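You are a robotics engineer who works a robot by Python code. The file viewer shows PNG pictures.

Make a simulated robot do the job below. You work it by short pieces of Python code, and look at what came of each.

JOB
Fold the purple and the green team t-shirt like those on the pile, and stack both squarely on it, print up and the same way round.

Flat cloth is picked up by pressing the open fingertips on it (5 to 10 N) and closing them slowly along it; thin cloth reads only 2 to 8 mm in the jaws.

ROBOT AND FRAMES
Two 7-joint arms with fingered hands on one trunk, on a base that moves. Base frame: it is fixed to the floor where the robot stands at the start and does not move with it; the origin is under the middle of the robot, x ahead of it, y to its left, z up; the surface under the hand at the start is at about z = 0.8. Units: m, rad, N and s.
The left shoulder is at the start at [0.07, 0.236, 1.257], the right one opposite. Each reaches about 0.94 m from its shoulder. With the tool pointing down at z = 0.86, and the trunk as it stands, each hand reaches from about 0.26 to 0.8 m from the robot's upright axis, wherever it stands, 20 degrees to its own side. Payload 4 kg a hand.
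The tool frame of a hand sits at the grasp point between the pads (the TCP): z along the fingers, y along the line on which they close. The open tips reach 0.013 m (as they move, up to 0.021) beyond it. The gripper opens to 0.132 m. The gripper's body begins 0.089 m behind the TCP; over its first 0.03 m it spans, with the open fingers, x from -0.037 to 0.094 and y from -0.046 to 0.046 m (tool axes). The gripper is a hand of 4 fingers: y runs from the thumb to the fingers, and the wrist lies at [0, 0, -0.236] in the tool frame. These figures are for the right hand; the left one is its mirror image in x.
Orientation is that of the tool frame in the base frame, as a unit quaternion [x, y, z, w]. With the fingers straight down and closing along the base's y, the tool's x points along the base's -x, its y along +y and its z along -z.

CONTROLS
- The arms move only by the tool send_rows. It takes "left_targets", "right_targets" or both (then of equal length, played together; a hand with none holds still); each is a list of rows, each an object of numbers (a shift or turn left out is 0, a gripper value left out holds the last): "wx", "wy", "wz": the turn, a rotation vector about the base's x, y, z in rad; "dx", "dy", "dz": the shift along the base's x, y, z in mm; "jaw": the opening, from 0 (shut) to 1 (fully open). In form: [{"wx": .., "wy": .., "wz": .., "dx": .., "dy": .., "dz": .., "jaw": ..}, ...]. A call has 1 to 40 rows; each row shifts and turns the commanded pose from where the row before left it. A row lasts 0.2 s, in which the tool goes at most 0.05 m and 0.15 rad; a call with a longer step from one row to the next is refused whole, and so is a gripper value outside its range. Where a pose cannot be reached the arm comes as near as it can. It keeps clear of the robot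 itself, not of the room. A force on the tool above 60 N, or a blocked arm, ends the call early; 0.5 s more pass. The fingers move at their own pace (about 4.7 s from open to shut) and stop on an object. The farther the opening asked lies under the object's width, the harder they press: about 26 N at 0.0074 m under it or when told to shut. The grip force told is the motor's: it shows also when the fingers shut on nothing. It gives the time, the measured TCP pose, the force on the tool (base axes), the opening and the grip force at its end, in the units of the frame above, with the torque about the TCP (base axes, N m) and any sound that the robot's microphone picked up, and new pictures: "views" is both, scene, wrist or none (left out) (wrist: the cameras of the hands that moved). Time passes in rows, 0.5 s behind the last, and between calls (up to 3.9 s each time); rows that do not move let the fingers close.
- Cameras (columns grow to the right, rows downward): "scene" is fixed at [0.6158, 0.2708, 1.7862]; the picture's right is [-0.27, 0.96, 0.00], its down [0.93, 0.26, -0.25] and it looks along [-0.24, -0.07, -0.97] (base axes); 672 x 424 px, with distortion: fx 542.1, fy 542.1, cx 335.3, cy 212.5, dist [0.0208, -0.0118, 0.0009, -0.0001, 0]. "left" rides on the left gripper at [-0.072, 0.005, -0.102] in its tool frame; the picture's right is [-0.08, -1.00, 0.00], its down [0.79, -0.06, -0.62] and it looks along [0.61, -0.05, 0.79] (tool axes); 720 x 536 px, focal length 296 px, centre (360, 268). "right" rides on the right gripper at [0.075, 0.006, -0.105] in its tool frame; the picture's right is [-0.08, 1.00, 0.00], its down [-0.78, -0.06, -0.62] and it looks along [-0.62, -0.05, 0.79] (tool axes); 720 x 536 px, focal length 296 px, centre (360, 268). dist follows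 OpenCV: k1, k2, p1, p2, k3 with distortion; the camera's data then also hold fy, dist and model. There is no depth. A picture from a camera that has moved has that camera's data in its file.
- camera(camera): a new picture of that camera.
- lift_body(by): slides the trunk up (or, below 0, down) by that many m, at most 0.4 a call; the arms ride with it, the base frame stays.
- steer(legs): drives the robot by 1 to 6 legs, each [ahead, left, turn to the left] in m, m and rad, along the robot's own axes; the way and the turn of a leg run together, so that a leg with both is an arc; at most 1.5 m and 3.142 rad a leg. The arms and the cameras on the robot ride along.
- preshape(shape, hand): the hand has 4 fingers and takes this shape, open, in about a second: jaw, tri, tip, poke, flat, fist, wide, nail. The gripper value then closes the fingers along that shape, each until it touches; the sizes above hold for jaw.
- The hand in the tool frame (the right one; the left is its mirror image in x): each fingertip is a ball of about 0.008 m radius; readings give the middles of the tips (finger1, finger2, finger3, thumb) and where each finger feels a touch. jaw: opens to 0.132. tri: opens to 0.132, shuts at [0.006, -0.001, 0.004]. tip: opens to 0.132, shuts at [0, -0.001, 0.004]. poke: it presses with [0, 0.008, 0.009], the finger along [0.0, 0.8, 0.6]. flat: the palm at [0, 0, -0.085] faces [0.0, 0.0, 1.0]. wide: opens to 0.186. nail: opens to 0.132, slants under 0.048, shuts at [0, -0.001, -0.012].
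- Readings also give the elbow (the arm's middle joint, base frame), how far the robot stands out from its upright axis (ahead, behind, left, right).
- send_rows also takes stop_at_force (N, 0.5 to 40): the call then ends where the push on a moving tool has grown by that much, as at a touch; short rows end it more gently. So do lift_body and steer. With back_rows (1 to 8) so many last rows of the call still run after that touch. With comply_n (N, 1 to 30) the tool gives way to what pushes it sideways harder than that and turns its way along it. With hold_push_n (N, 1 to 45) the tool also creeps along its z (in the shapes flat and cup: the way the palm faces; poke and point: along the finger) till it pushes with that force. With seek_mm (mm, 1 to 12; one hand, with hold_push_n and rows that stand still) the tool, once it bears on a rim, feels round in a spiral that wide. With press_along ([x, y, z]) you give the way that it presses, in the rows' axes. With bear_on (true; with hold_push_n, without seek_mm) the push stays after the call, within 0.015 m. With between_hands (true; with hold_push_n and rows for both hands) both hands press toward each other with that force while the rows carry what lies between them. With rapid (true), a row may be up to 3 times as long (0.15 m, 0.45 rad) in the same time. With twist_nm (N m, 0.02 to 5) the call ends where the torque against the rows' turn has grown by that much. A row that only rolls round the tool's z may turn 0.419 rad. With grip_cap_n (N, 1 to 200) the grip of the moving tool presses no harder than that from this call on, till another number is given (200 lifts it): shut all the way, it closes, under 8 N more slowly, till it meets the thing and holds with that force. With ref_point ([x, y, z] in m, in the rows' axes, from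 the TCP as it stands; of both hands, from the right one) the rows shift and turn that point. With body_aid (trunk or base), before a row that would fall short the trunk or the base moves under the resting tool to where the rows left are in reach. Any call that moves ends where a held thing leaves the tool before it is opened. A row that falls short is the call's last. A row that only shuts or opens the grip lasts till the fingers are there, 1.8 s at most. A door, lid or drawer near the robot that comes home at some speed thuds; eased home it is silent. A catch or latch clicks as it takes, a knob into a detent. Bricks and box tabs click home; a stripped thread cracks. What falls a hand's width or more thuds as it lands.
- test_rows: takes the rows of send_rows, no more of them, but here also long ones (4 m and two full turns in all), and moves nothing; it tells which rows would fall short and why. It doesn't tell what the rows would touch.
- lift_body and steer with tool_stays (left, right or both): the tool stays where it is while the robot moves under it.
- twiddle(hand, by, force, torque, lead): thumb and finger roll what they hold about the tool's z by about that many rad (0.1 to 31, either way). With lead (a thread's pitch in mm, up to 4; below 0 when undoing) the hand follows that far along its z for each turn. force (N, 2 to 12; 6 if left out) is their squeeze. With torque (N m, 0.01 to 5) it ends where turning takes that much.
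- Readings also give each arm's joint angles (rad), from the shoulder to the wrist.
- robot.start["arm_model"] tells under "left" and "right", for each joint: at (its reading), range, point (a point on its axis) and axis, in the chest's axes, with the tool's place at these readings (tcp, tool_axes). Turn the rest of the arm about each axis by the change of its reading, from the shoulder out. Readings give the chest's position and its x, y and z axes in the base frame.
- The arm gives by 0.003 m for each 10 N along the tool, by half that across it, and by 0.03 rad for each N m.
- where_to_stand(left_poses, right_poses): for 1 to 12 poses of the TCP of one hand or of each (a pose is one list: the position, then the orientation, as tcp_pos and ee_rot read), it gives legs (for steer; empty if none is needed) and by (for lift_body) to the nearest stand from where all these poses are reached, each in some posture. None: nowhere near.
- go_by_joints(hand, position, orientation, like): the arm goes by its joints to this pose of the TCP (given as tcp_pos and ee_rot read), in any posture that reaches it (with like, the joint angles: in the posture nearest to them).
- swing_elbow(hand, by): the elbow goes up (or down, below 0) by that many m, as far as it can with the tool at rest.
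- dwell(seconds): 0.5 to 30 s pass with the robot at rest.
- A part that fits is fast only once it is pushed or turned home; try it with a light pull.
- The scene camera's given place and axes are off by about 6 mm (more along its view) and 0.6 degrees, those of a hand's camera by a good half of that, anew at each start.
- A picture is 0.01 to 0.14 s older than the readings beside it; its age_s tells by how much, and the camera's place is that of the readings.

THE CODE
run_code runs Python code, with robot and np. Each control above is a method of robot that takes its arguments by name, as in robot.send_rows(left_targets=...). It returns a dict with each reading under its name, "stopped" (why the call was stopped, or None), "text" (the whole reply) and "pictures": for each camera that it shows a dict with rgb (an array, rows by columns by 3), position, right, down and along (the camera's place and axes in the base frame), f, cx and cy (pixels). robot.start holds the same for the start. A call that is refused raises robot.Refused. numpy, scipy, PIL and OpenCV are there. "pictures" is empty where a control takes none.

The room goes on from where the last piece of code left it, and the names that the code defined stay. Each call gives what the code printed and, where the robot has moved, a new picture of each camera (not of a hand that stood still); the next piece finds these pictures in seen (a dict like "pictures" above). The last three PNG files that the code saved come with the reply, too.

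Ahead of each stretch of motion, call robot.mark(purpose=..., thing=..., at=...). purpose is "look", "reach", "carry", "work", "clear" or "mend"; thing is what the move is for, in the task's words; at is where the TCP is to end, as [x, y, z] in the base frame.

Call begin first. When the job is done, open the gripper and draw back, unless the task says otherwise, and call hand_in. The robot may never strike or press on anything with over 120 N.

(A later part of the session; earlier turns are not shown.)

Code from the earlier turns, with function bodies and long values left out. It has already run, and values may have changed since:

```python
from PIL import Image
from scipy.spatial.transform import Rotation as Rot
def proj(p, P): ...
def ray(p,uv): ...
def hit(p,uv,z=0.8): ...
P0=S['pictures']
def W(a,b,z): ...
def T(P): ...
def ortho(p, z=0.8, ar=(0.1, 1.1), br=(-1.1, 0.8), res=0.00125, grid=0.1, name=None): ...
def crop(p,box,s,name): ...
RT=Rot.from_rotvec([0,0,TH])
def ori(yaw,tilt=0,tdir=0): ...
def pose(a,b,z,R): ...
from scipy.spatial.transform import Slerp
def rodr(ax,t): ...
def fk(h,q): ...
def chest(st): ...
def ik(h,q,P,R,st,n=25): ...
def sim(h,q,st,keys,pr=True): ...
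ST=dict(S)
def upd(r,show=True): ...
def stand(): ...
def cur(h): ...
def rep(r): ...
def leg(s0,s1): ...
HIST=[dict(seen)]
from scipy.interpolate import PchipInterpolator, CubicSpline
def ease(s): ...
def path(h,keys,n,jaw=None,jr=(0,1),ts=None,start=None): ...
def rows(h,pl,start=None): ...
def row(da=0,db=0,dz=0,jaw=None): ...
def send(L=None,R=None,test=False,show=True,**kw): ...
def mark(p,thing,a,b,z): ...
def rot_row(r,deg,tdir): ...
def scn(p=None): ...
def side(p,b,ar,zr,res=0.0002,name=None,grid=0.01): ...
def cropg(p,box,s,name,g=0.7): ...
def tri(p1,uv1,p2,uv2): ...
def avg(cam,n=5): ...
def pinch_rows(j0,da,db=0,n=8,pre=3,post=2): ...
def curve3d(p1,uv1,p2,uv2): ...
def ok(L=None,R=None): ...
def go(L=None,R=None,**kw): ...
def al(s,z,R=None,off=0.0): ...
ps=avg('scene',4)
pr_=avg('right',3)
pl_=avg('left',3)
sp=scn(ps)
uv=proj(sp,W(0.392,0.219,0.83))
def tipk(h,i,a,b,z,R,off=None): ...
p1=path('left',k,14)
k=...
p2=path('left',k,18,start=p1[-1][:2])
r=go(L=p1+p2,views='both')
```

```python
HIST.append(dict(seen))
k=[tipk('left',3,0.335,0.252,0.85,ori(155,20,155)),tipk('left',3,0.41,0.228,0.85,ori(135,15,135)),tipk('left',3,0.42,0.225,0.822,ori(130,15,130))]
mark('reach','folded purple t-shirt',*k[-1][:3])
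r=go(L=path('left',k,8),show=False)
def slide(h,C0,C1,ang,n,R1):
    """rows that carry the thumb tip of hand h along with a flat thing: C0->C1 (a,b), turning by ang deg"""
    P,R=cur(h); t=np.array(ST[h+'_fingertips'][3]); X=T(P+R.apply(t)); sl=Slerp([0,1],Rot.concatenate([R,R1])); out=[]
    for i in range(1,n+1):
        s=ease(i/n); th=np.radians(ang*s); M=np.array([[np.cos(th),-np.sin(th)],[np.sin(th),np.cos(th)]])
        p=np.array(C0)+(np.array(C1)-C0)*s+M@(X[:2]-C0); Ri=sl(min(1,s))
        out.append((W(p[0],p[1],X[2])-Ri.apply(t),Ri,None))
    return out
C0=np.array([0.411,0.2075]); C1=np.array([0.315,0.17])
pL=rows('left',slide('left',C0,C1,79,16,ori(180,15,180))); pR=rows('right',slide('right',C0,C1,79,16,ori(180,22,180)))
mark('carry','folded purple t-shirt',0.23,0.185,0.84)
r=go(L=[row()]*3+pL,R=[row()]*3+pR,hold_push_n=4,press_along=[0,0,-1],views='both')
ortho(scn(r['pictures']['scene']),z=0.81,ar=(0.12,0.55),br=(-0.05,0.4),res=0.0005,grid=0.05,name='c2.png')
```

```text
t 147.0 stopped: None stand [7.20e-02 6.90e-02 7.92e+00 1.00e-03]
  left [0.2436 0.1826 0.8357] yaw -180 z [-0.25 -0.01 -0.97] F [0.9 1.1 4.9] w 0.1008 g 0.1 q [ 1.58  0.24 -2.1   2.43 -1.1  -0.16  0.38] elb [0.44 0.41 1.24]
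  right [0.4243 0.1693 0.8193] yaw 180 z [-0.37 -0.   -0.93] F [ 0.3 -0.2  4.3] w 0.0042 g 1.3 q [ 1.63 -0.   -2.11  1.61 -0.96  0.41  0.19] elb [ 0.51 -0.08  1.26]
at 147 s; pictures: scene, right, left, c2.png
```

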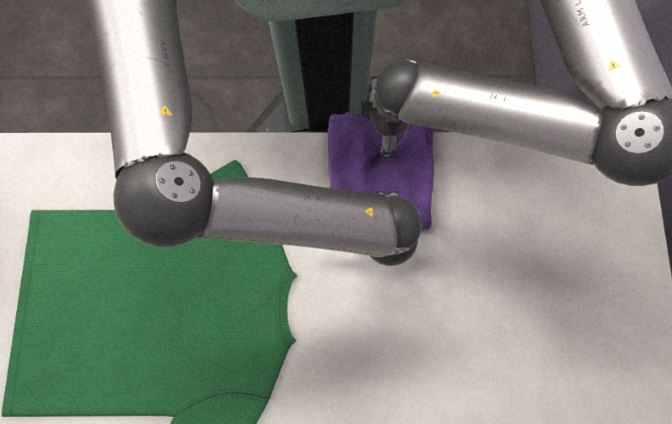

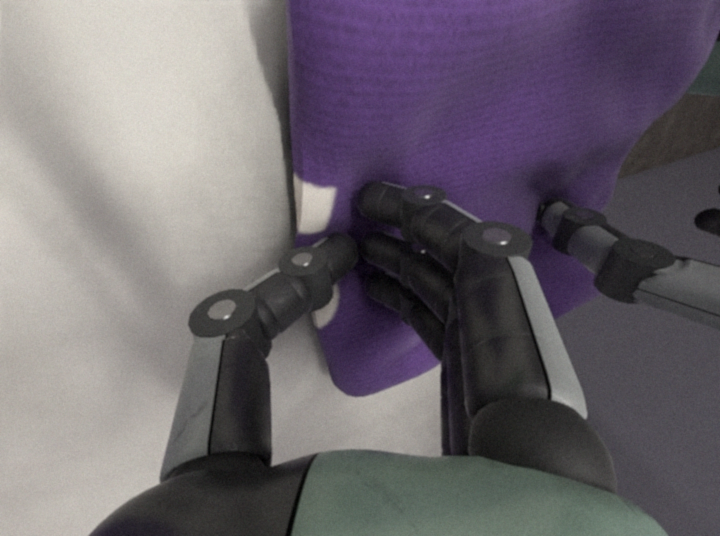

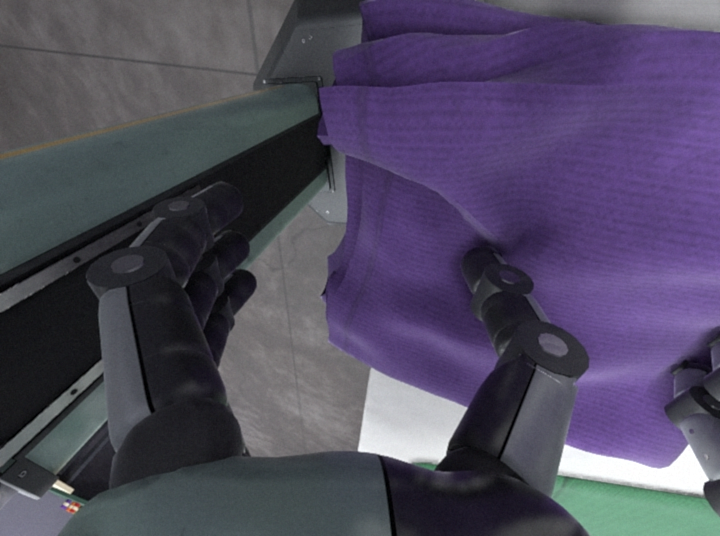

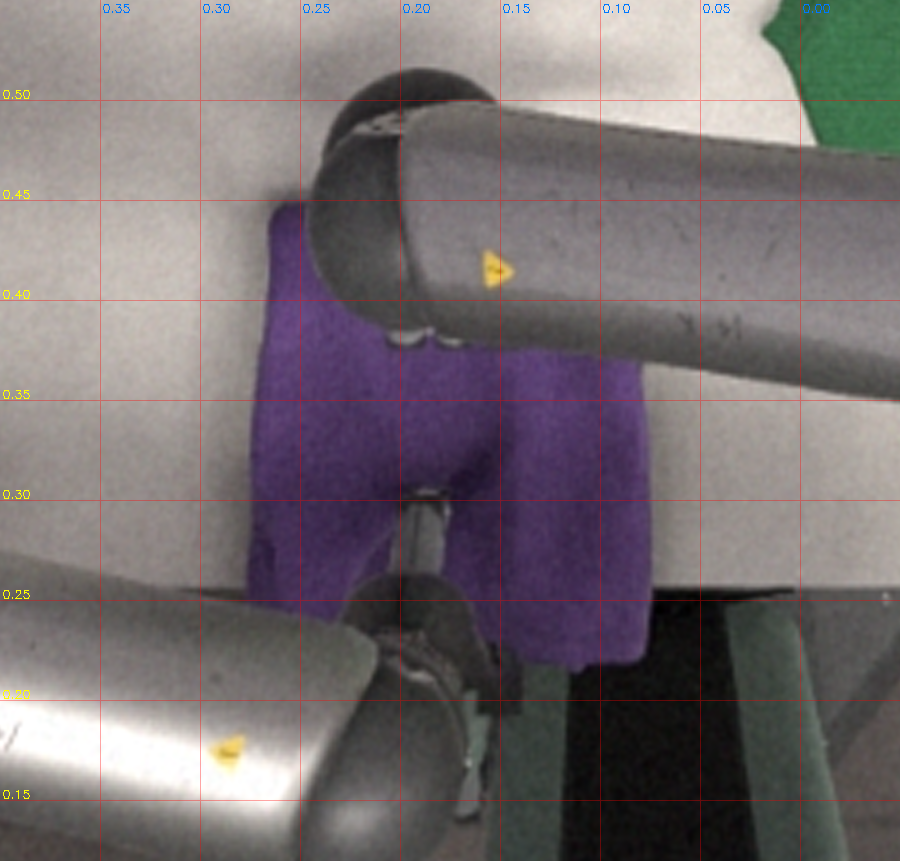

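```python
HIST.append(dict(seen))
def oc(h,tilt,sp=10):
    return ori(180,tilt,0)*Rot.from_rotvec([0,np.radians(sp if h=='left' else -sp),0])
print([(RT.inv()*oc(h,0)).as_matrix()[:,2].round(2) for h in('left','right')])
S2=(-0.17,0.10,0,0)
qs={}
for h,b in(('left',0.235),('right',0.115)):
    q,_=sim(h,ST[h+'_joint angles'],stand(),[(0.40,b+(0.03 if h=='left' else 0),0.90,oc(h,25))])
    qs[h],_=sim(h,q,S2,[(0.15,b,0.80,oc(h,65)),(0.24,b,0.812,oc(h,65)),(0.30,b,0.95,oc(h,45)),(0.40,b,1.08,oc(h,15))])
S3=(0.06,-0.60,0,0)
for h,b in(('left',-0.64),('right',-0.76)):
    sim(h,qs[h],S3,[(0.40,b,1.08,oc(h,5)),(0.40,b,1.05,oc(h,0)),(0.52,b,0.98,oc(h,-20)),(0.575,b,0.885,oc(h,-30))])
```

```text
[array([-0.  , -0.17, -0.98]), array([ 0.  ,  0.17, -0.98])]
left (0.4, 0.265, 0.9) err 77 [ 1.66  0.92 -2.07  2.49 -1.04 -0.75 -0.23] elb [0.31 0.6  1.26]
left (0.15, 0.235, 0.8) err 67 [ 1.07  0.32 -2.55  2.22 -0.87 -1.99  0.15] elb [0.18 0.43 1.07]
left (0.24, 0.235, 0.812) err 0 [ 1.23  0.36 -2.46  2.16 -1.15 -1.94  0.35] elb [0.21 0.44 1.12]
left (0.3, 0.235, 0.95) err 4 [ 1.98  0.59 -2.37  2.49 -0.81 -1.   -0.03] elb [0.19 0.51 1.36]
left (0.4, 0.235, 1.08) err 0 [ 2.15  0.64 -1.99  1.89 -1.11  0.23 -0.32] elb [0.15 0.52 1.41]
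right (0.4, 0.115, 0.9) err 0 [ 1.91 -0.2  -2.09  2.43 -1.25 -0.54  1.12] elb [ 0.48 -0.02  1.36]
right (0.15, 0.115, 0.8) err 550 [ 0.92 -0.38 -2.55  1.54 -1.45 -0.47  2.2 ] elb [0.14 0.01 1.04]
right (0.24, 0.115, 0.812) err 391 [ 1.19 -0.38 -2.55  1.68 -1.45 -0.85  2.03] elb [0.19 0.01 1.12]
right (0.3, 0.115, 0.95) err 0 [ 2.   -0.09 -2.19  2.27 -1.19 -0.76  0.73] elb [ 0.22 -0.08  1.38]
right (0.4, 0.115, 1.08) err 0 [ 2.13  0.25 -1.94  1.71 -1.06  0.26 -0.08] elb [ 0.2  -0.19  1.43]
left (0.4, -0.64, 1.08) err 0 [ 2.22  0.25 -1.7   2.27 -1.05  0.34  0.55] elb [ 0.41 -0.31  1.46]
left (0.4, -0.64, 1.05) err 0 [ 2.16  0.24 -1.78  2.23 -1.    0.33  0.5 ] elb [ 0.42 -0.31  1.44]
left (0.52, -0.64, 0.98) err 0 [ 1.92  0.13 -2.03  1.55 -1.    0.73 -0.04] elb [ 0.46 -0.35  1.36]
left (0.575, -0.64, 0.885) err 0 [ 1.68 -0.16 -2.31  0.91 -1.04  1.08 -0.38] elb [ 0.47 -0.44  1.27]
right (0.4, -0.76, 1.08) err 40 [ 2.37  0.93 -1.89  2.49 -1.17  0.43  0.13] elb [ 0.3  -1.1   1.41]
right (0.4, -0.76, 1.05) err 14 [ 2.27  0.9  -1.94  2.49 -1.16  0.39  0.09] elb [ 0.32 -1.09  1.4 ]
right (0.52, -0.76, 0.98) err 0 [ 2.    0.58 -2.15  1.76 -1.16  0.68 -0.39] elb [ 0.42 -1.    1.37]
right (0.575, -0.76, 0.885) err 0 [ 1.74  0.27 -2.32  1.17 -1.19  0.93 -0.7 ] elb [ 0.47 -0.91  1.29]
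at 147 s; pictures: none, as the robot has not moved
```

```python
for S2 in [(-0.30,0.14,0,0),(-0.37,0.14,0,0)]:
    print(S2)
    for h,b in(('left',0.235),('right',0.115)):
        q,_=sim(h,ST[h+'_joint angles'],stand(),[(0.40,b+(0.03 if h=='left' else -0.04),0.89,oc(h,0))],pr=S2[0]==-0.30)
        qs[h],_=sim(h,q,S2,[(0.16,b,0.80,oc(h,65)),(0.24,b,0.812,oc(h,60)),(0.28,b,0.95,oc(h,35)),(0.30,b,1.08,oc(h,15))])
```

```text
(-0.3, 0.14, 0, 0)
left (0.4, 0.265, 0.89) err 0 [ 1.75  0.81 -2.03  2.36 -1.08 -0.1  -0.23] elb [0.33 0.58 1.29]
left (0.16, 0.235, 0.8) err 41 [ 1.42  0.1  -2.55  2.06 -0.77 -1.71  0.24] elb [0.11 0.39 1.18]
left (0.24, 0.235, 0.812) err 180 [ 1.76 -0.18 -2.55  2.05 -0.62 -1.32  0.5 ] elb [0.11 0.3  1.29]
left (0.28, 0.235, 0.95) err 0 [ 1.78  0.62 -1.99  2.06 -0.92 -0.54 -0.3 ] elb [0.07 0.55 1.31]
left (0.3, 0.235, 1.08) err 0 [ 2.05  0.52 -1.89  1.73 -1.17  0.22 -0.34] elb [0.06 0.52 1.4 ]
right (0.4, 0.07500000000000001, 0.89) err 0 [ 1.76  0.39 -2.01  2.35 -1.03 -0.2   0.44] elb [ 0.51 -0.21  1.31]
right (0.16, 0.115, 0.8) err 287 [ 1.3  -0.38 -2.55  1.76 -1.45 -1.12  1.82] elb [0.07 0.05 1.15]
right (0.24, 0.115, 0.812) err 21 [ 1.6  -0.08 -2.55  1.89 -0.75 -1.29  0.29] elb [ 0.12 -0.05  1.24]
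right (0.28, 0.115, 0.95) err 0 [ 1.85  0.37 -2.05  1.98 -0.93 -0.51 -0.1 ] elb [ 0.1  -0.19  1.33]
right (0.3, 0.115, 1.08) err 0 [ 2.06  0.34 -1.9   1.65 -1.14  0.24 -0.24] elb [ 0.07 -0.18  1.41]
(-0.37, 0.14, 0, 0)
left (0.16, 0.235, 0.8) err 0 [ 1.06  0.51 -2.39  1.86  1.3  -1.01 -2.12] elb [-0.04  0.53  1.08]
left (0.24, 0.235, 0.812) err 0 [ 0.97  0.68 -1.9   1.81  0.53 -0.92 -1.8 ] elb [-0.07  0.57  1.09]
left (0.28, 0.235, 0.95) err 0 [ 1.17  0.59 -1.16  1.76 -1.26 -0.7  -0.77] elb [-0.01  0.55  1.15]
left (0.3, 0.235, 1.08) err 0 [ 1.91  0.41 -1.75  1.36 -1.29  0.2  -0.6 ] elb [0.01 0.49 1.36]
right (0.16, 0.115, 0.8) err 8 [ 1.48 -0.06 -2.55  1.84 -0.82 -1.45  0.29] elb [ 0.04 -0.06  1.2 ]
right (0.24, 0.115, 0.812) err 2 [ 1.57  0.13 -2.55  1.76 -0.1  -1.15 -0.48] elb [ 0.05 -0.12  1.23]
right (0.28, 0.115, 0.95) err 0 [ 1.63  0.42 -1.79  1.72 -1.   -0.5  -0.42] elb [ 0.03 -0.21  1.27]
right (0.3, 0.115, 1.08) err 0 [ 1.95  0.24 -1.84  1.29 -1.22  0.26 -0.49] elb [ 0.02 -0.15  1.38]
at 147 s; pictures: none, as the robot has not moved
```

```python
for S2 in [(-0.38,0.16,0,-0.12),(-0.42,0.16,0,-0.12),(-0.42,0.16,0,0)]:
    print(S2)
    for h,b in(('left',0.235),('right',0.115)):
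        q,_=sim(h,ST[h+'_joint angles'],stand(),[(0.48,b+(0.0 if h=='left' else -0.09),0.89,oc(h,10,14))],pr=False)
        qs[h],_=sim(h,q,S2,[(0.16,b,0.80,oc(h,60,14)),(0.24,b,0.812,oc(h,58,14)),(0.27,b,0.90,oc(h,35,14)),(0.27,b,1.08+S2[3],oc(h,15,14))])
```

```text
(-0.38, 0.16, 0, -0.12)
left (0.16, 0.235, 0.8) err 0 [ 1.53  0.63 -2.42  2.22  0.65 -1.18 -1.56] elb [-0.02  0.58  1.1 ]
left (0.24, 0.235, 0.812) err 0 [ 1.3   0.77 -1.83  2.05 -0.11 -1.   -1.27] elb [-0.05  0.62  1.06]
left (0.27, 0.235, 0.9) err 0 [ 1.53  0.62 -1.45  1.81 -1.17 -0.45 -0.58] elb [-0.01  0.57  1.13]
left (0.27, 0.235, 0.9600000000000001) err 0 [ 1.9   0.46 -1.74  1.48 -1.23  0.21 -0.52] elb [-0.    0.52  1.24]
right (0.16, 0.115, 0.8) err 0 [ 1.8   0.33 -2.52  2.21 -0.07 -1.27 -0.59] elb [ 0.02 -0.17  1.19]
right (0.24, 0.115, 0.812) err 0 [ 1.59  0.57 -2.14  2.02 -0.2  -1.02 -0.88] elb [-0.   -0.24  1.13]
right (0.27, 0.115, 0.9) err 0 [ 1.7   0.54 -1.68  1.8  -1.06 -0.38 -0.46] elb [ 0.   -0.23  1.17]
right (0.27, 0.115, 0.9600000000000001) err 0 [ 1.93  0.38 -1.79  1.45 -1.19  0.23 -0.47] elb [ 0.   -0.18  1.25]
(-0.42, 0.16, 0, -0.12)
left (0.16, 0.235, 0.8) err 0 [ 1.45  0.71 -2.18  2.13  0.29 -1.09 -1.39] elb [-0.07  0.6   1.09]
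left (0.24, 0.235, 0.812) err 0 [ 1.33  0.72 -1.82  1.92 -0.17 -0.9  -1.22] elb [-0.08  0.6   1.06]
left (0.27, 0.235, 0.9) err 0 [ 1.54  0.58 -1.48  1.65 -1.11 -0.39 -0.69] elb [-0.04  0.56  1.13]
left (0.27, 0.235, 0.9600000000000001) err 0 [ 1.87  0.37 -1.74  1.25 -1.24  0.24 -0.65] elb [-0.03  0.49  1.23]
right (0.16, 0.115, 0.8) err 0 [ 1.66  0.49 -2.36  2.11  0.05 -1.16 -0.92] elb [-0.03 -0.22  1.14]
right (0.24, 0.115, 0.812) err 0 [ 1.48  0.6  -1.97  1.89 -0.22 -0.93 -1.02] elb [-0.05 -0.25  1.09]
right (0.27, 0.115, 0.9) err 0 [ 1.62  0.5  -1.58  1.63 -1.07 -0.37 -0.61] elb [-0.03 -0.21  1.15]
right (0.27, 0.115, 0.9600000000000001) err 0 [ 1.89  0.3  -1.76  1.22 -1.22  0.25 -0.61] elb [-0.02 -0.15  1.24]
(-0.42, 0.16, 0, 0)
left (0.16, 0.235, 0.8) err 0 [ 1.16  0.59 -2.24  1.83  0.68 -0.94 -1.66] elb [-0.08  0.57  1.12]
left (0.24, 0.235, 0.812) err 0 [ 1.08  0.62 -1.87  1.67  0.24 -0.79 -1.53] elb [-0.09  0.58  1.11]
left (0.27, 0.235, 0.9) err 0 [ 1.24  0.57 -1.41  1.57 -0.9  -0.56 -0.94] elb [-0.05  0.56  1.16]
left (0.27, 0.235, 1.08) err 0 [ 1.82  0.37 -1.64  1.23 -1.31  0.18 -0.69] elb [-0.02  0.49  1.34]
right (0.16, 0.115, 0.8) err 0 [ 1.37  0.38 -2.49  1.81  0.6  -1.08 -1.3 ] elb [-0.03 -0.19  1.16]
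right (0.24, 0.115, 0.812) err 0 [ 1.16  0.54 -1.98  1.64  0.22 -0.85 -1.41] elb [-0.07 -0.23  1.12]
right (0.27, 0.115, 0.9) err 0 [ 1.27  0.5  -1.45  1.54 -0.91 -0.57 -0.89] elb [-0.04 -0.21  1.17]
right (0.27, 0.115, 1.08) err 0 [ 1.83  0.3  -1.65  1.19 -1.31  0.18 -0.66] elb [-0.02 -0.15  1.34]
at 147 s; pictures: none, as the robot has not moved
```

```python
ims=[ortho(p,z=0.0,ar=(-1.5,0.5),br=(-2.0,1.0),res=0.005,grid=0.5) for p in [P0['scene'],seen['scene'],P0['left'],seen['left'],HIST[0]['left'],HIST[7]['left']]]
Image.fromarray(np.vstack([np.hstack(ims[i:i+2]) for i in (0,2,4)])).save('c0.png')
```

```text
at 147 s; pictures: c0.png
```

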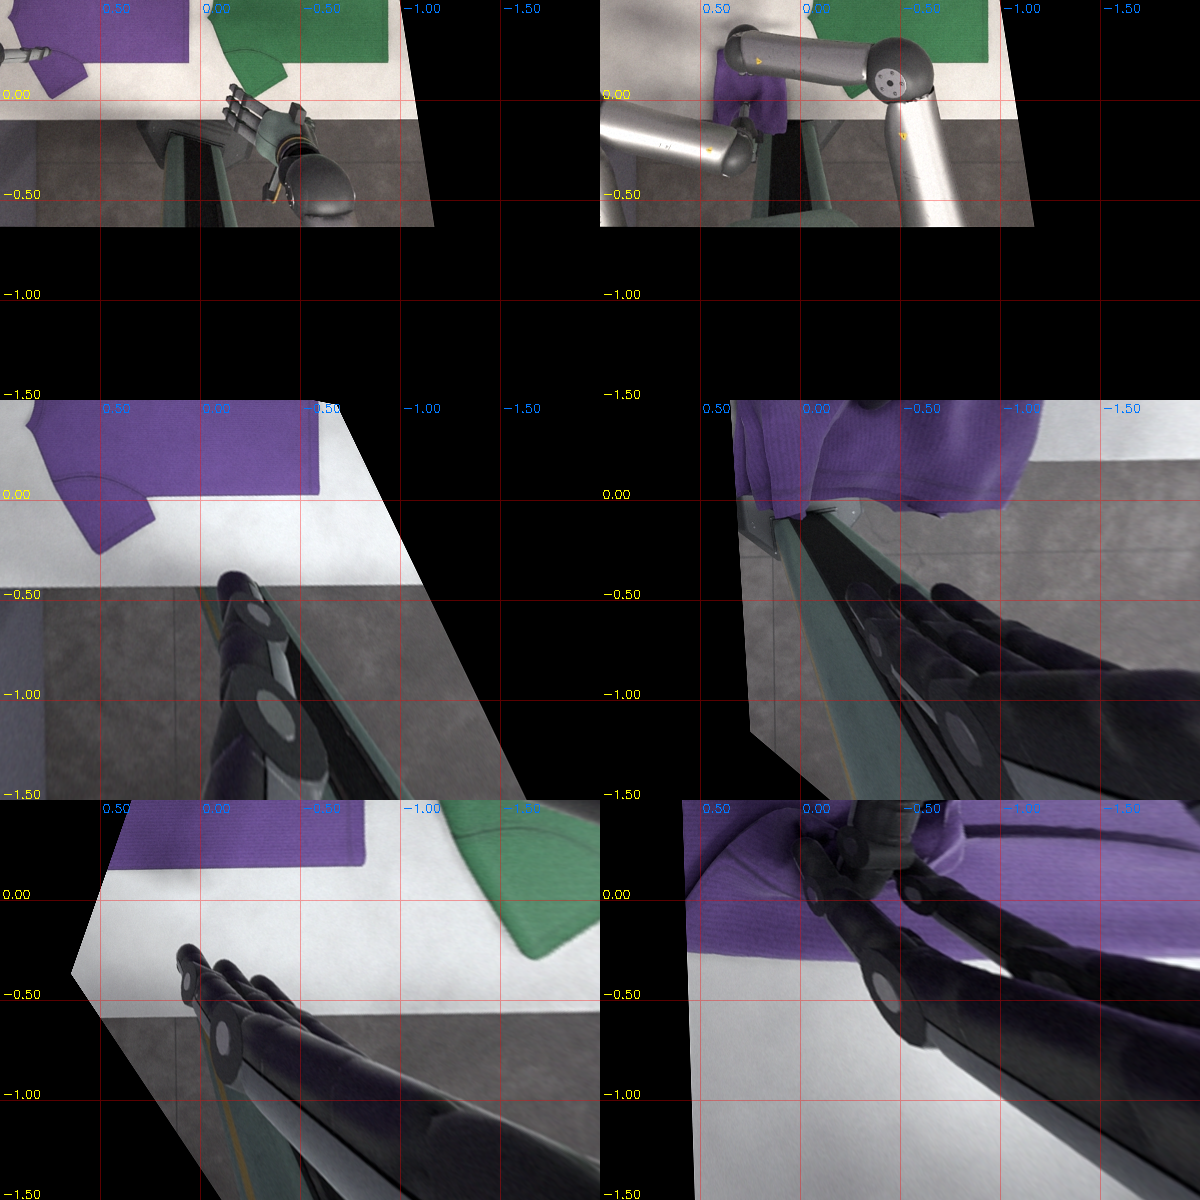

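```python
S2=(-0.42,0.16,0,0)
def rel(S_to,a,b,z,R):
    """key at the present stand that becomes (a,b,z,R) once the base is at S_to"""
    s=stand(); c1,R1=chest(S_to[:3]+(0,)); c0,R0=chest(s[:3]+(0,))
    P=T(c0+R0@R1.T@(W(a,b,z)-c1)); return (P[0],P[1],P[2],Rot.from_matrix(R0@R1.T)*R)
mark('reach','folded purple t-shirt, collar end',0.24,0.175,0.812)
pL=path('left',[(0.26,0.19,0.875,ori(181,10,180)),rel(S2,0.07,0.25,0.89,oc('left',22,14))],12,jaw=0.65)
pR=path('right',[(0.435,0.158,0.862,ori(181,15,180)),rel(S2,0.07,0.10,0.89,oc('right',22,14))],12,jaw=0.65,jr=(0.2,1))
r=go(L=pL,R=pR,show=False)
r=upd(robot.steer(legs=[leg(stand(),S2)]))
ps=avg('scene',4)
ortho(scn(ps),z=0.81,ar=(0.12,0.55),br=(-0.05,0.4),res=0.0005,grid=0.05,name='c2.png')
```

```text
TEST left hand would fall short: row 3 (row 3: joint 4, 5 at its end (1 is at the shoulder); short by 0.008 m and 0.035 rad; another posture of the arm reaches the last pose; with body_aid the robot looks for a place from which the rows are in reach)
left fingertips at the last pose, as now bent (base frame): [[0.408, 0.364, 0.857], [0.415, 0.343, 0.863], [0.422, 0.322, 0.868], [0.516, 0.387, 0.907]]
right fingertips at the last pose, as now bent (base frame): [[0.528, 0.207, 0.876], [0.517, 0.226, 0
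Traceback (most recent call last):
  File "code65", line 10, in <module>
    r=go(L=pL,R=pR,show=False)
  File "code40", line 11, in go
    if not ok(L,R): raise RuntimeError('out of reach')
                    ^^^^^^^^^^^^^^^^^^^^^^^^^^^^^^^^^^
RuntimeError: out of reach
at 147 s; pictures: scene
```

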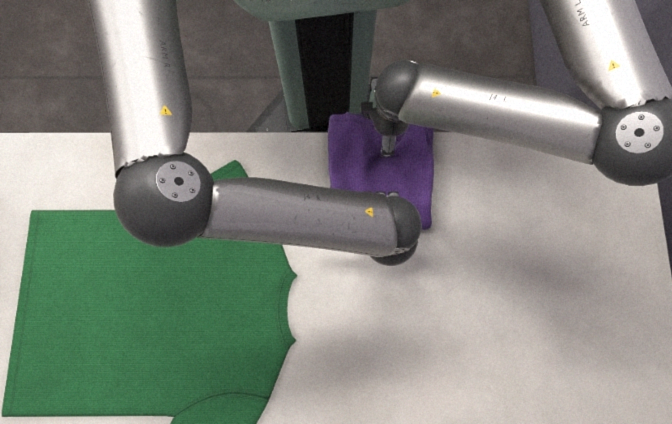

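```python
pL=path('left',[(0.257,0.186,0.87,ori(181,20,180)),(0.36,0.205,0.89,ori(183,8,200)),rel(S2,0.07,0.25,0.89,oc('left',22,14))],13,jaw=0.65)
pR=path('right',[(0.435,0.158,0.862,ori(181,18,180)),rel(S2,0.07,0.10,0.89,oc('right',22,14))],13,jaw=0.65,jr=(0.2,1))
r=go(L=pL,R=pR,show=False)
r=upd(robot.steer(legs=[leg(stand(),S2)]))
ps=avg('scene',4)
ortho(scn(ps),z=0.81,ar=(0.12,0.55),br=(-0.05,0.4),res=0.0005,grid=0.05,name='c2.png')
```

```text
t 155.2 stopped: None stand [-0.423  0.16   0.186  0.001]
  left [0.0664 0.2509 0.8898] yaw 180 z [ 0.35 -0.24 -0.9 ] F [-0.3  0.6  0. ] w 0.0844 g 0.1 q [ 1.75  0.65 -2.08  2.17 -0.86 -0.43 -0.23] elb [-0.06  0.58  1.29]
  right [0.0676 0.1005 0.8894] yaw -180 z [ 0.36  0.25 -0.9 ] F [ 0.1 -0.9 -1.3] w 0.0842 g 0.0 q [ 1.84  0.5  -2.2   2.15 -0.75 -0.42 -0.13] elb [-0.04 -0.22  1.32]
at 155 s; pictures: scene, right, left, c2.png
```

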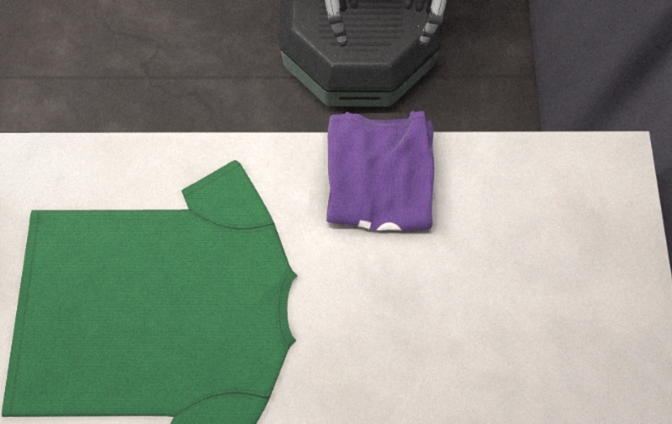

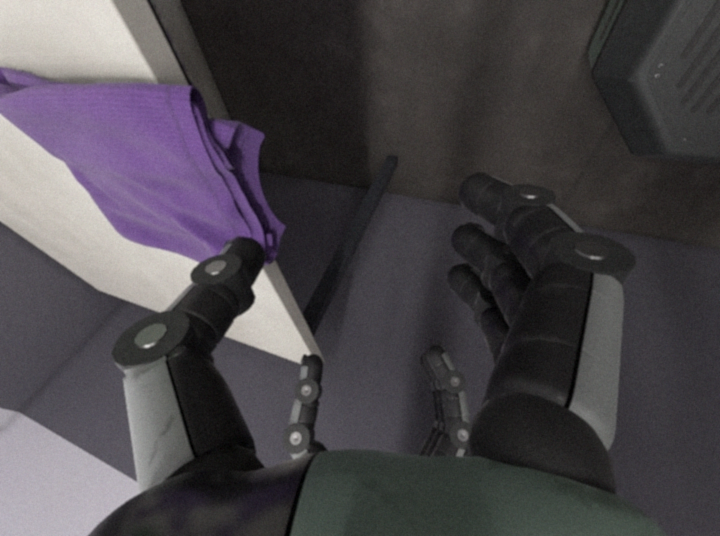

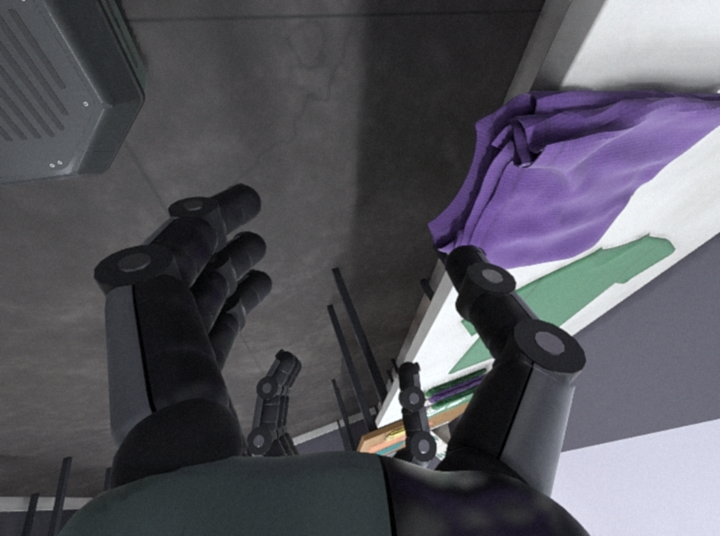

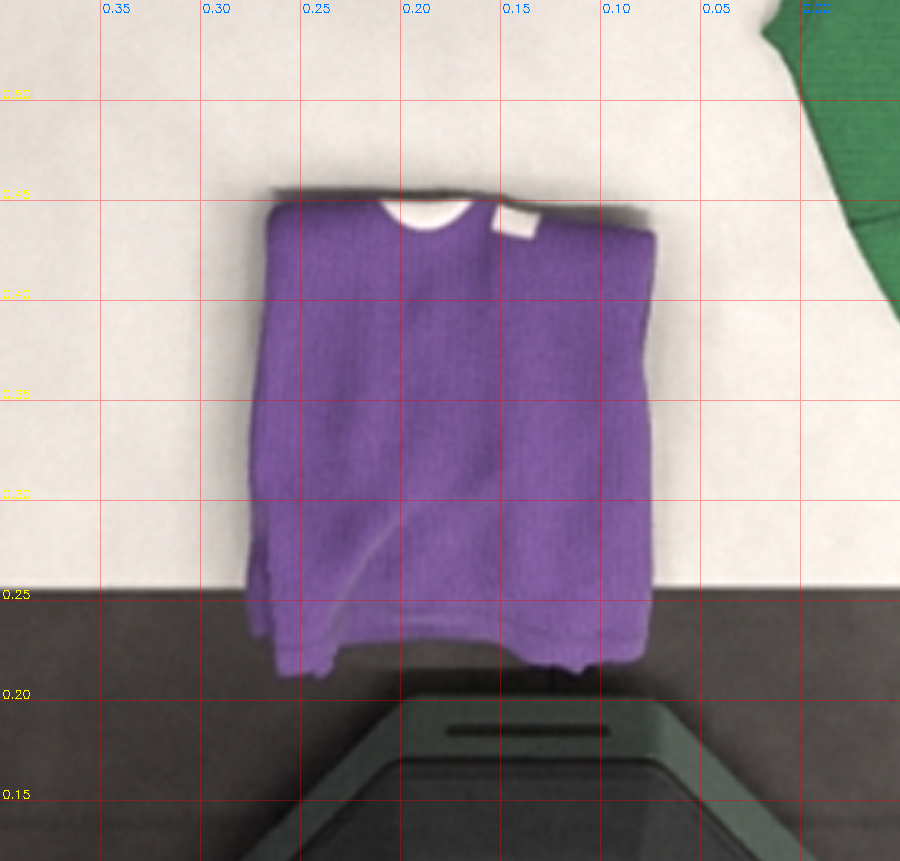

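```python
HIST.append(dict(seen))
pr_=avg('right',3); pl_=avg('left',3); sp=scn(ps)
cropg(pr_,(140,60,340,290),5,'c0.png',0.6); cropg(pl_,(400,70,600,290),5,'c1.png',0.6)
print('tipR',tri(pr_,(264,133),pl_,(428,224)),'tipL',tri(pr_,(285,228),pl_,(476,122)))
print('hemR',tri(pr_,(192,86),pl_,(446,252)),tri(sp,proj(sp,W(0.221,0.079,0.81)),pr_,(192,86)))
print('edge',T(hit(pr_,(157,82),0.801)),T(hit(pl_,(532,88),0.801)),T(hit(pr_,(322,366),0.801)))
print('legs',[T(hit(pl_,u,0)).round(2) for u in [(336,269),(330,307)]],T(hit(pr_,(394,157),0)).round(2))
```

```text
tipR (array([0.2015, 0.1245, 0.7695]), 0.0013) tipL (array([0.2138, 0.2368, 0.7724]), 0.0034)
hemR (array([0.233 , 0.0832, 0.7862]), 0.0083) (array([0.2186, 0.0777, 0.8039]), 0.0026)
edge [0.2537254  0.07726756 0.801     ] [0.2211437  0.27279733 0.801     ] [0.23207934 0.63366491 0.801     ]
legs [array([ 0.35, -0.95,  0.  ]), array([ 0.31, -1.34,  0.  ])] [ 0.31  0.63 -0.  ]
at 155 s; pictures: c0.png, c1.png
```

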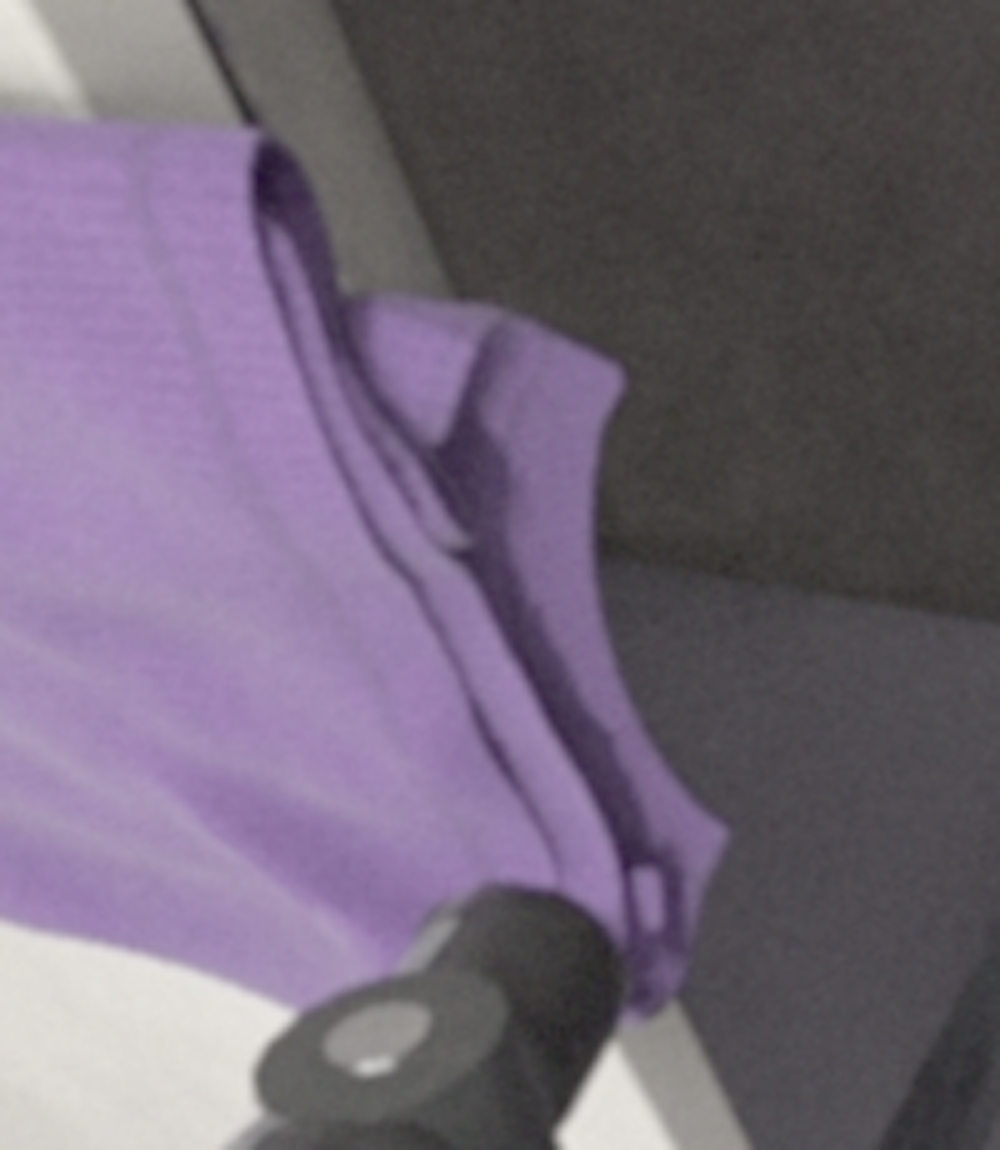

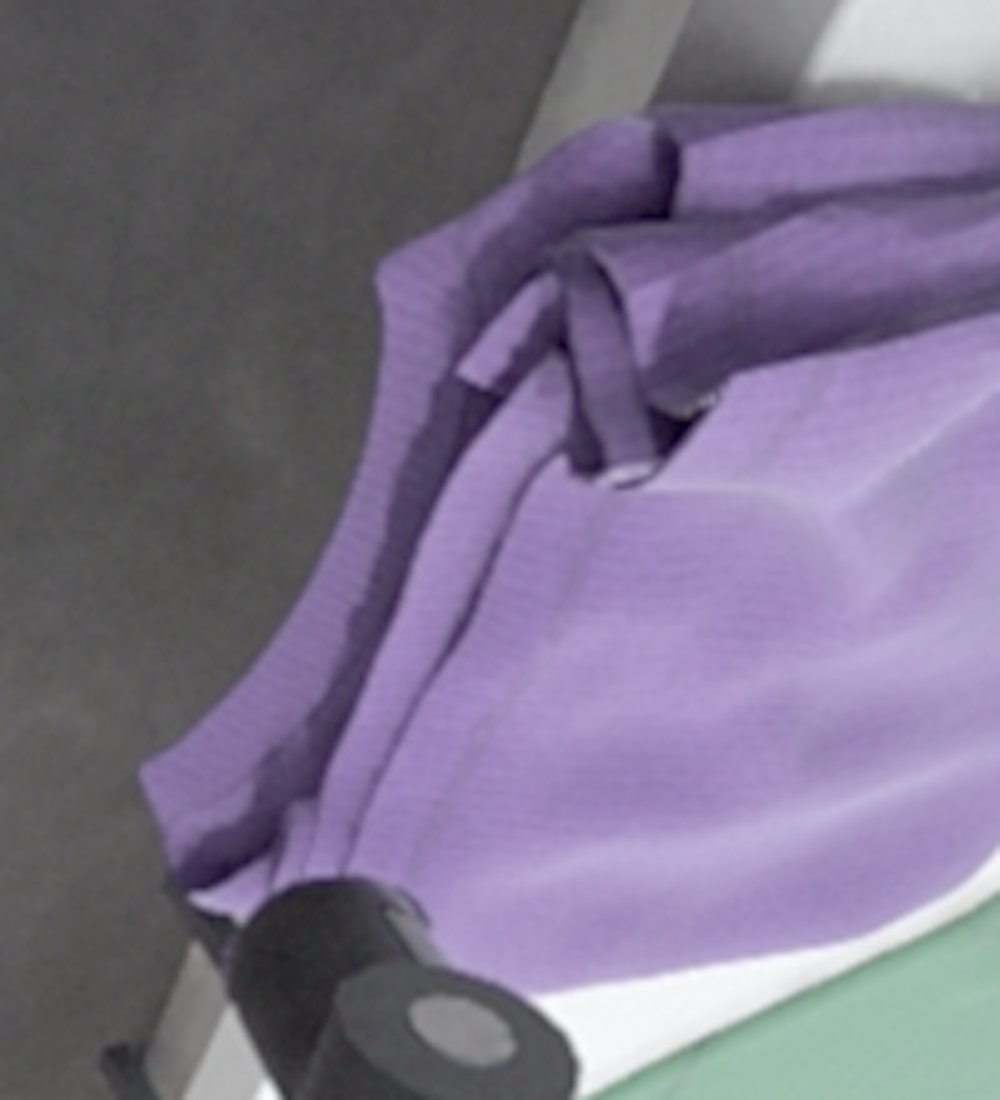

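```python
print(T(hit(pl_,(567,70),0.801)))
def fk_(h,a,b,z,tilt,w,sp=14): return tipk(h,1,a,b,z,oc(h,tilt,sp),off=[0,0.008+w/2,0.005])
BG={'left':0.243,'right':0.122}
pp={h:path(h,[fk_(h,0.13,BG[h],0.765,52,0.1),fk_(h,0.185,BG[h],0.745,62,0.1),fk_(h,0.232,BG[h],0.750,64,0.1)],14,jaw=0.76) for h in BG}
r=go(L=pp['left'],R=pp['right'],views='both')
```

```text
[0.24475127 0.28230645 0.801     ]
t 158.4 stopped: None stand [-0.423  0.16   0.186  0.001]
  left [0.2535 0.244  0.8038] yaw 180 z [ 0.87 -0.24 -0.42] F [-0.5  0.1  0. ] w 0.0996 g 0.1 q [ 1.18  0.55 -2.14  1.57  0.48 -0.78 -1.5 ] elb [-0.07  0.55  1.12]
  right [0.2533 0.1205 0.8039] yaw -180 z [ 0.87  0.24 -0.43] F [-0.3 -0.1 -2.1] w 0.0994 g 0.1 q [ 1.21  0.43 -2.17  1.53  0.44 -0.86 -1.41] elb [-0.05 -0.2   1.13]
at 158 s; pictures: scene, right, left
```

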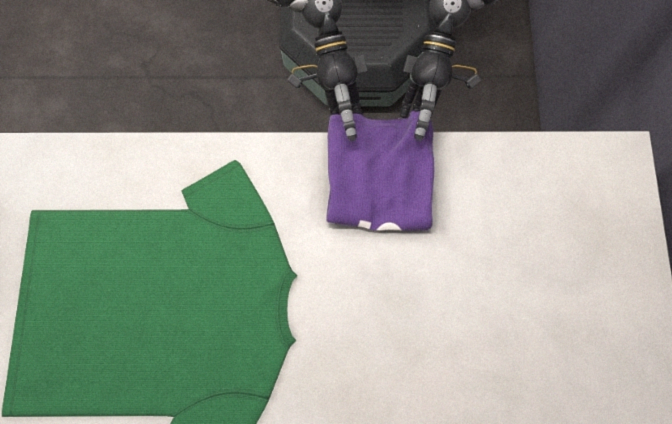

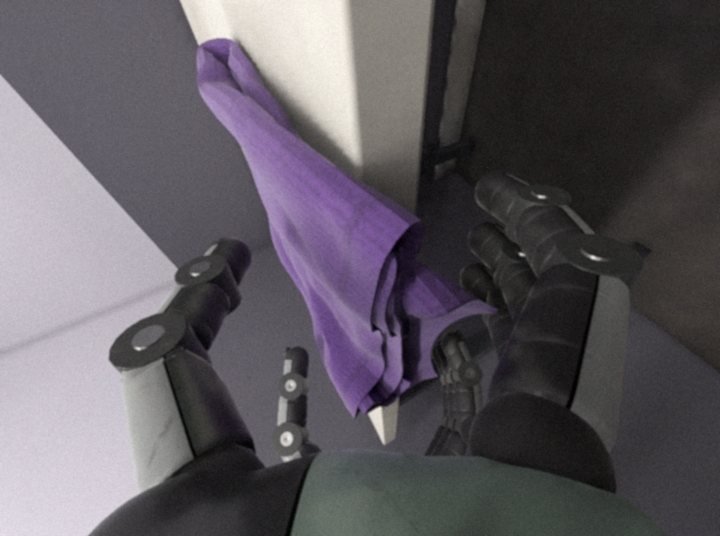

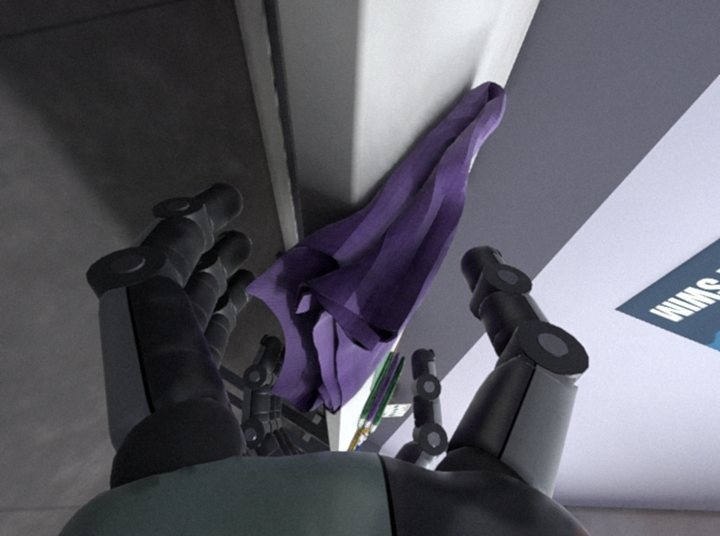

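```python
HIST.append(dict(seen))
def edge2(p1,u1,p2,u2):
    o1=T(p1['position'])[[0,2]]; d1=T(ray(p1,u1))[[0,2]]; o2=T(p2['position'])[[0,2]]; d2=T(ray(p2,u2))[[0,2]]
    t=np.linalg.solve(np.stack([d1,-d2],1),o2-o1); return (o1+t[0]*d1).round(4)
print(edge2(pr_,(157,82),seen['right'],(360,160)),edge2(pl_,(567,70),seen['left'],(352,180)))
mark('work','folded purple t-shirt, collar end',0.24,0.18,0.82)
n=20; pp={}
ts=[0,0.2,0.45,0.7,1]; fa=PchipInterpolator(ts,[0.232,0.230,0.229,0.232,0.239]); fz=PchipInterpolator(ts,[0.750,0.768,0.790,0.803,0.815]); ft=PchipInterpolator(ts,[64,68,68,65,60])
for h in BG:
    pp[h]=[]
    for i in range(1,n+1):
        s=i/n; w=0.1*(1-s); k=fk_(h,float(fa(s)),BG[h],float(fz(s)),float(ft(s)),max(w,0.006))
        pp[h].append((W(*k[:3]),k[3],w/0.132))
    pp[h]+=[pp[h][-1]]*2
r=go(L=pp['left'],R=pp['right'],grip_cap_n=15,views='both')
print(ST['left_fingertips'],ST['right_fingertips'])
```

```text
[0.2562 0.7992] [0.2441 0.8015]
t 163.3 stopped: None stand [-0.423  0.16   0.186  0.   ]
  left [0.2403 0.2439 0.8269] yaw -179 z [ 0.84 -0.24 -0.48] F [-0.6  0.3  0.2] w 0.0104 g 14.9 q [ 1.21  0.63 -2.04  1.7   0.31 -0.82 -1.46] elb [-0.08  0.58  1.14]
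  right [0.2406 0.1211 0.8261] yaw 180 z [ 0.84  0.24 -0.48] F [-0.2 -0.  -2.2] w 0.0 g 15.3 q [ 1.2   0.52 -2.03  1.66  0.28 -0.88 -1.43] elb [-0.06 -0.22  1.13]
[[-0.0228, 0.0072, 0.003], [0.0002, 0.0138, 0.0053], [0.0231, 0.0074, 0.0031], [0.0001, -0.0081, -0.0003]] [[0.0231, 0.0032, 0.0054], [0.0003, 0.0094, 0.0071], [-0.0223, 0.0033, 0.0048], [-0.0001, -0.0133, 0.0047]]
at 163 s; pictures: scene, right, left
```

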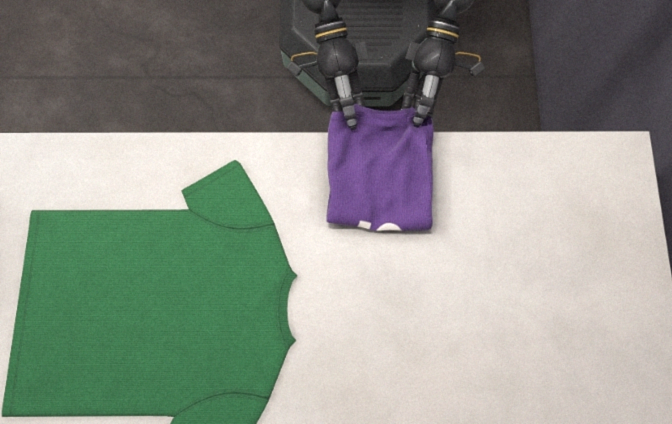

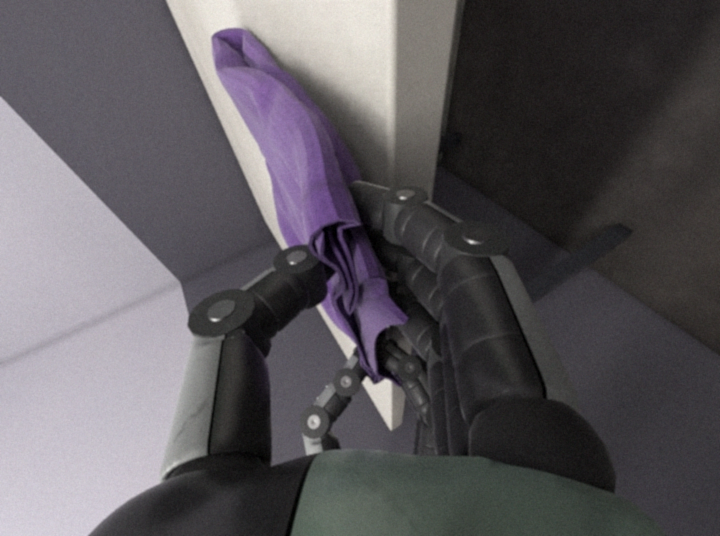

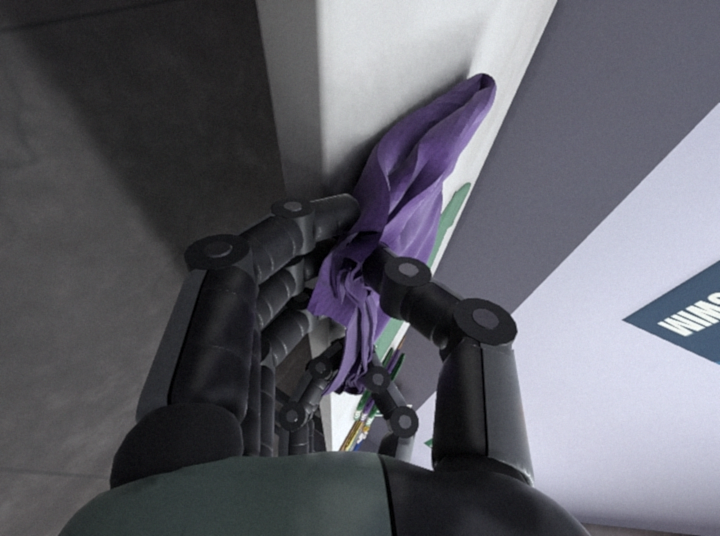

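```python
HIST.append(dict(seen))
mark('carry','folded purple t-shirt',0.58,-0.695,0.885)
pp={h:path(h,[(0.272,BG[h],0.89,oc(h,42,14)),(0.298,BG[h],0.99,oc(h,20,14)),(0.305,BG[h],1.09,oc(h,10,14))],16) for h in BG}
r=go(L=pp['left'],R=pp['right'],views='both')
```

```text
t 167.8 stopped: None stand [-0.423  0.16   0.186  0.   ]
  left [0.3052 0.2436 1.0897] yaw 180 z [ 0.16 -0.24 -0.96] F [-0.4 -0.6  0. ] w 0.0022 g 14.9 q [ 1.91  0.17 -1.9   0.82 -1.3   0.51 -0.86] elb [-0.02  0.42  1.36]
  right [0.3041 0.1226 1.0914] yaw -180 z [ 0.17  0.25 -0.95] F [ 0.   0.  -1.2] w 0.0 g 14.9 q [ 1.86  0.07 -1.76  0.7  -1.38  0.4  -0.9 ] elb [-0.02 -0.07  1.35]
at 168 s; pictures: scene, right, left
```

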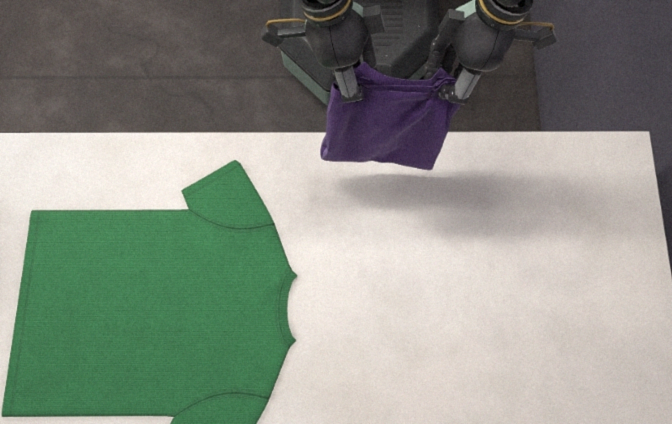

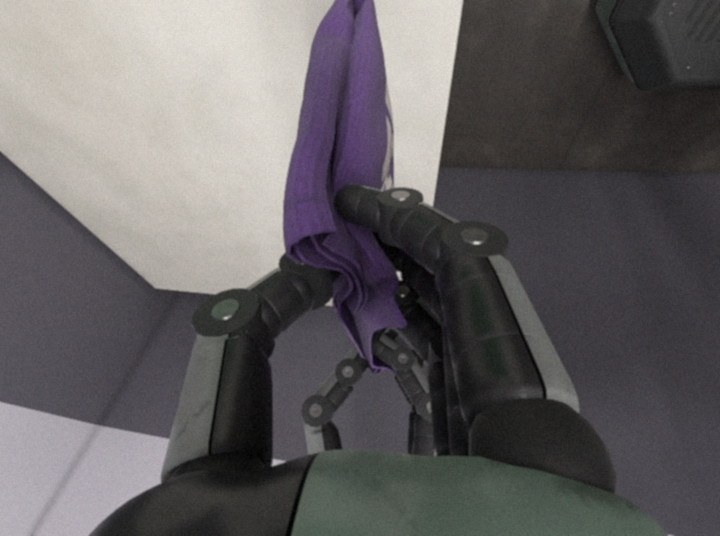

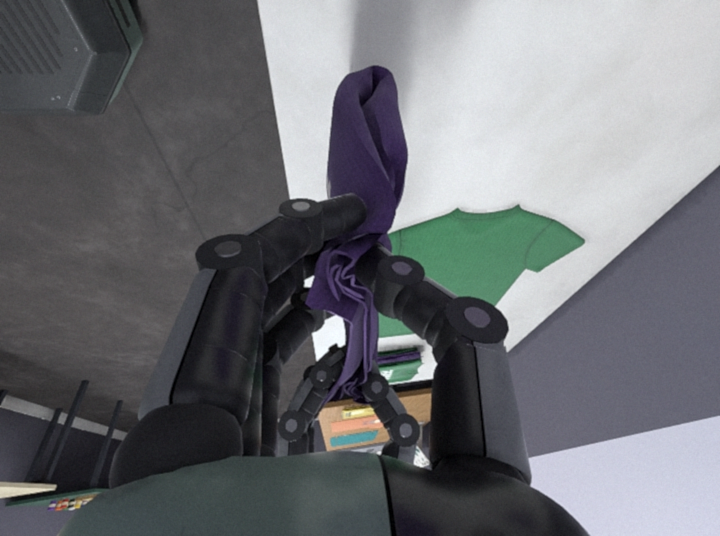

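```python
HIST.append(dict(seen))
sp=scn()
print('botL',tri(sp,(431,167),seen['left'],(378,67)))
r=upd(robot.steer(legs=[leg(stand(),(-0.07,0.19,0))],tool_stays='both'))
assert not r['stopped']
r=upd(robot.steer(legs=[leg(stand(),(0.0,-0.68,0))]))
```

```text
botL (array([0.3535, 0.2523, 0.89  ]), 0.009)
t 176.9 stopped: None stand [-0.074  0.191  0.014  0.001]
  left [0.3004 0.246  1.0898] yaw 180 z [ 0.17 -0.24 -0.96] F [-0.4 -0.4  0. ] w 0.0022 g 15.0 q [ 1.97  0.63 -1.44  2.44 -1.35  0.24  0.31] elb [0.27 0.61 1.38]
  right [0.2992 0.1239 1.0906] yaw 180 z [ 0.17  0.25 -0.95] F [ 0.1  0.1 -1. ] w 0.0 g 15.2 q [ 1.86  0.66 -1.31  2.46 -1.46  0.25  0.29] elb [ 0.28 -0.23  1.35]
t 181.7 stopped: None stand [-0.005 -0.676 -0.674  0.001]
  left [ 0.3688 -0.6245  1.0898] yaw 179 z [ 0.16 -0.25 -0.96] F [-0.6 -0.2  0. ] w 0.0022 g 15.5 q [ 1.97  0.63 -1.44  2.44 -1.35  0.24  0.31] elb [ 0.34 -0.27  1.38]
  right [ 0.3653 -0.7468  1.0906] yaw 179 z [ 0.17  0.24 -0.96] F [ 0.   0.  -1.3] w 0.0 g 15.2 q [ 1.86  0.66 -1.31  2.46 -1.46  0.25  0.29] elb [ 0.34 -1.1   1.35]
at 182 s; pictures: scene, right, left
```

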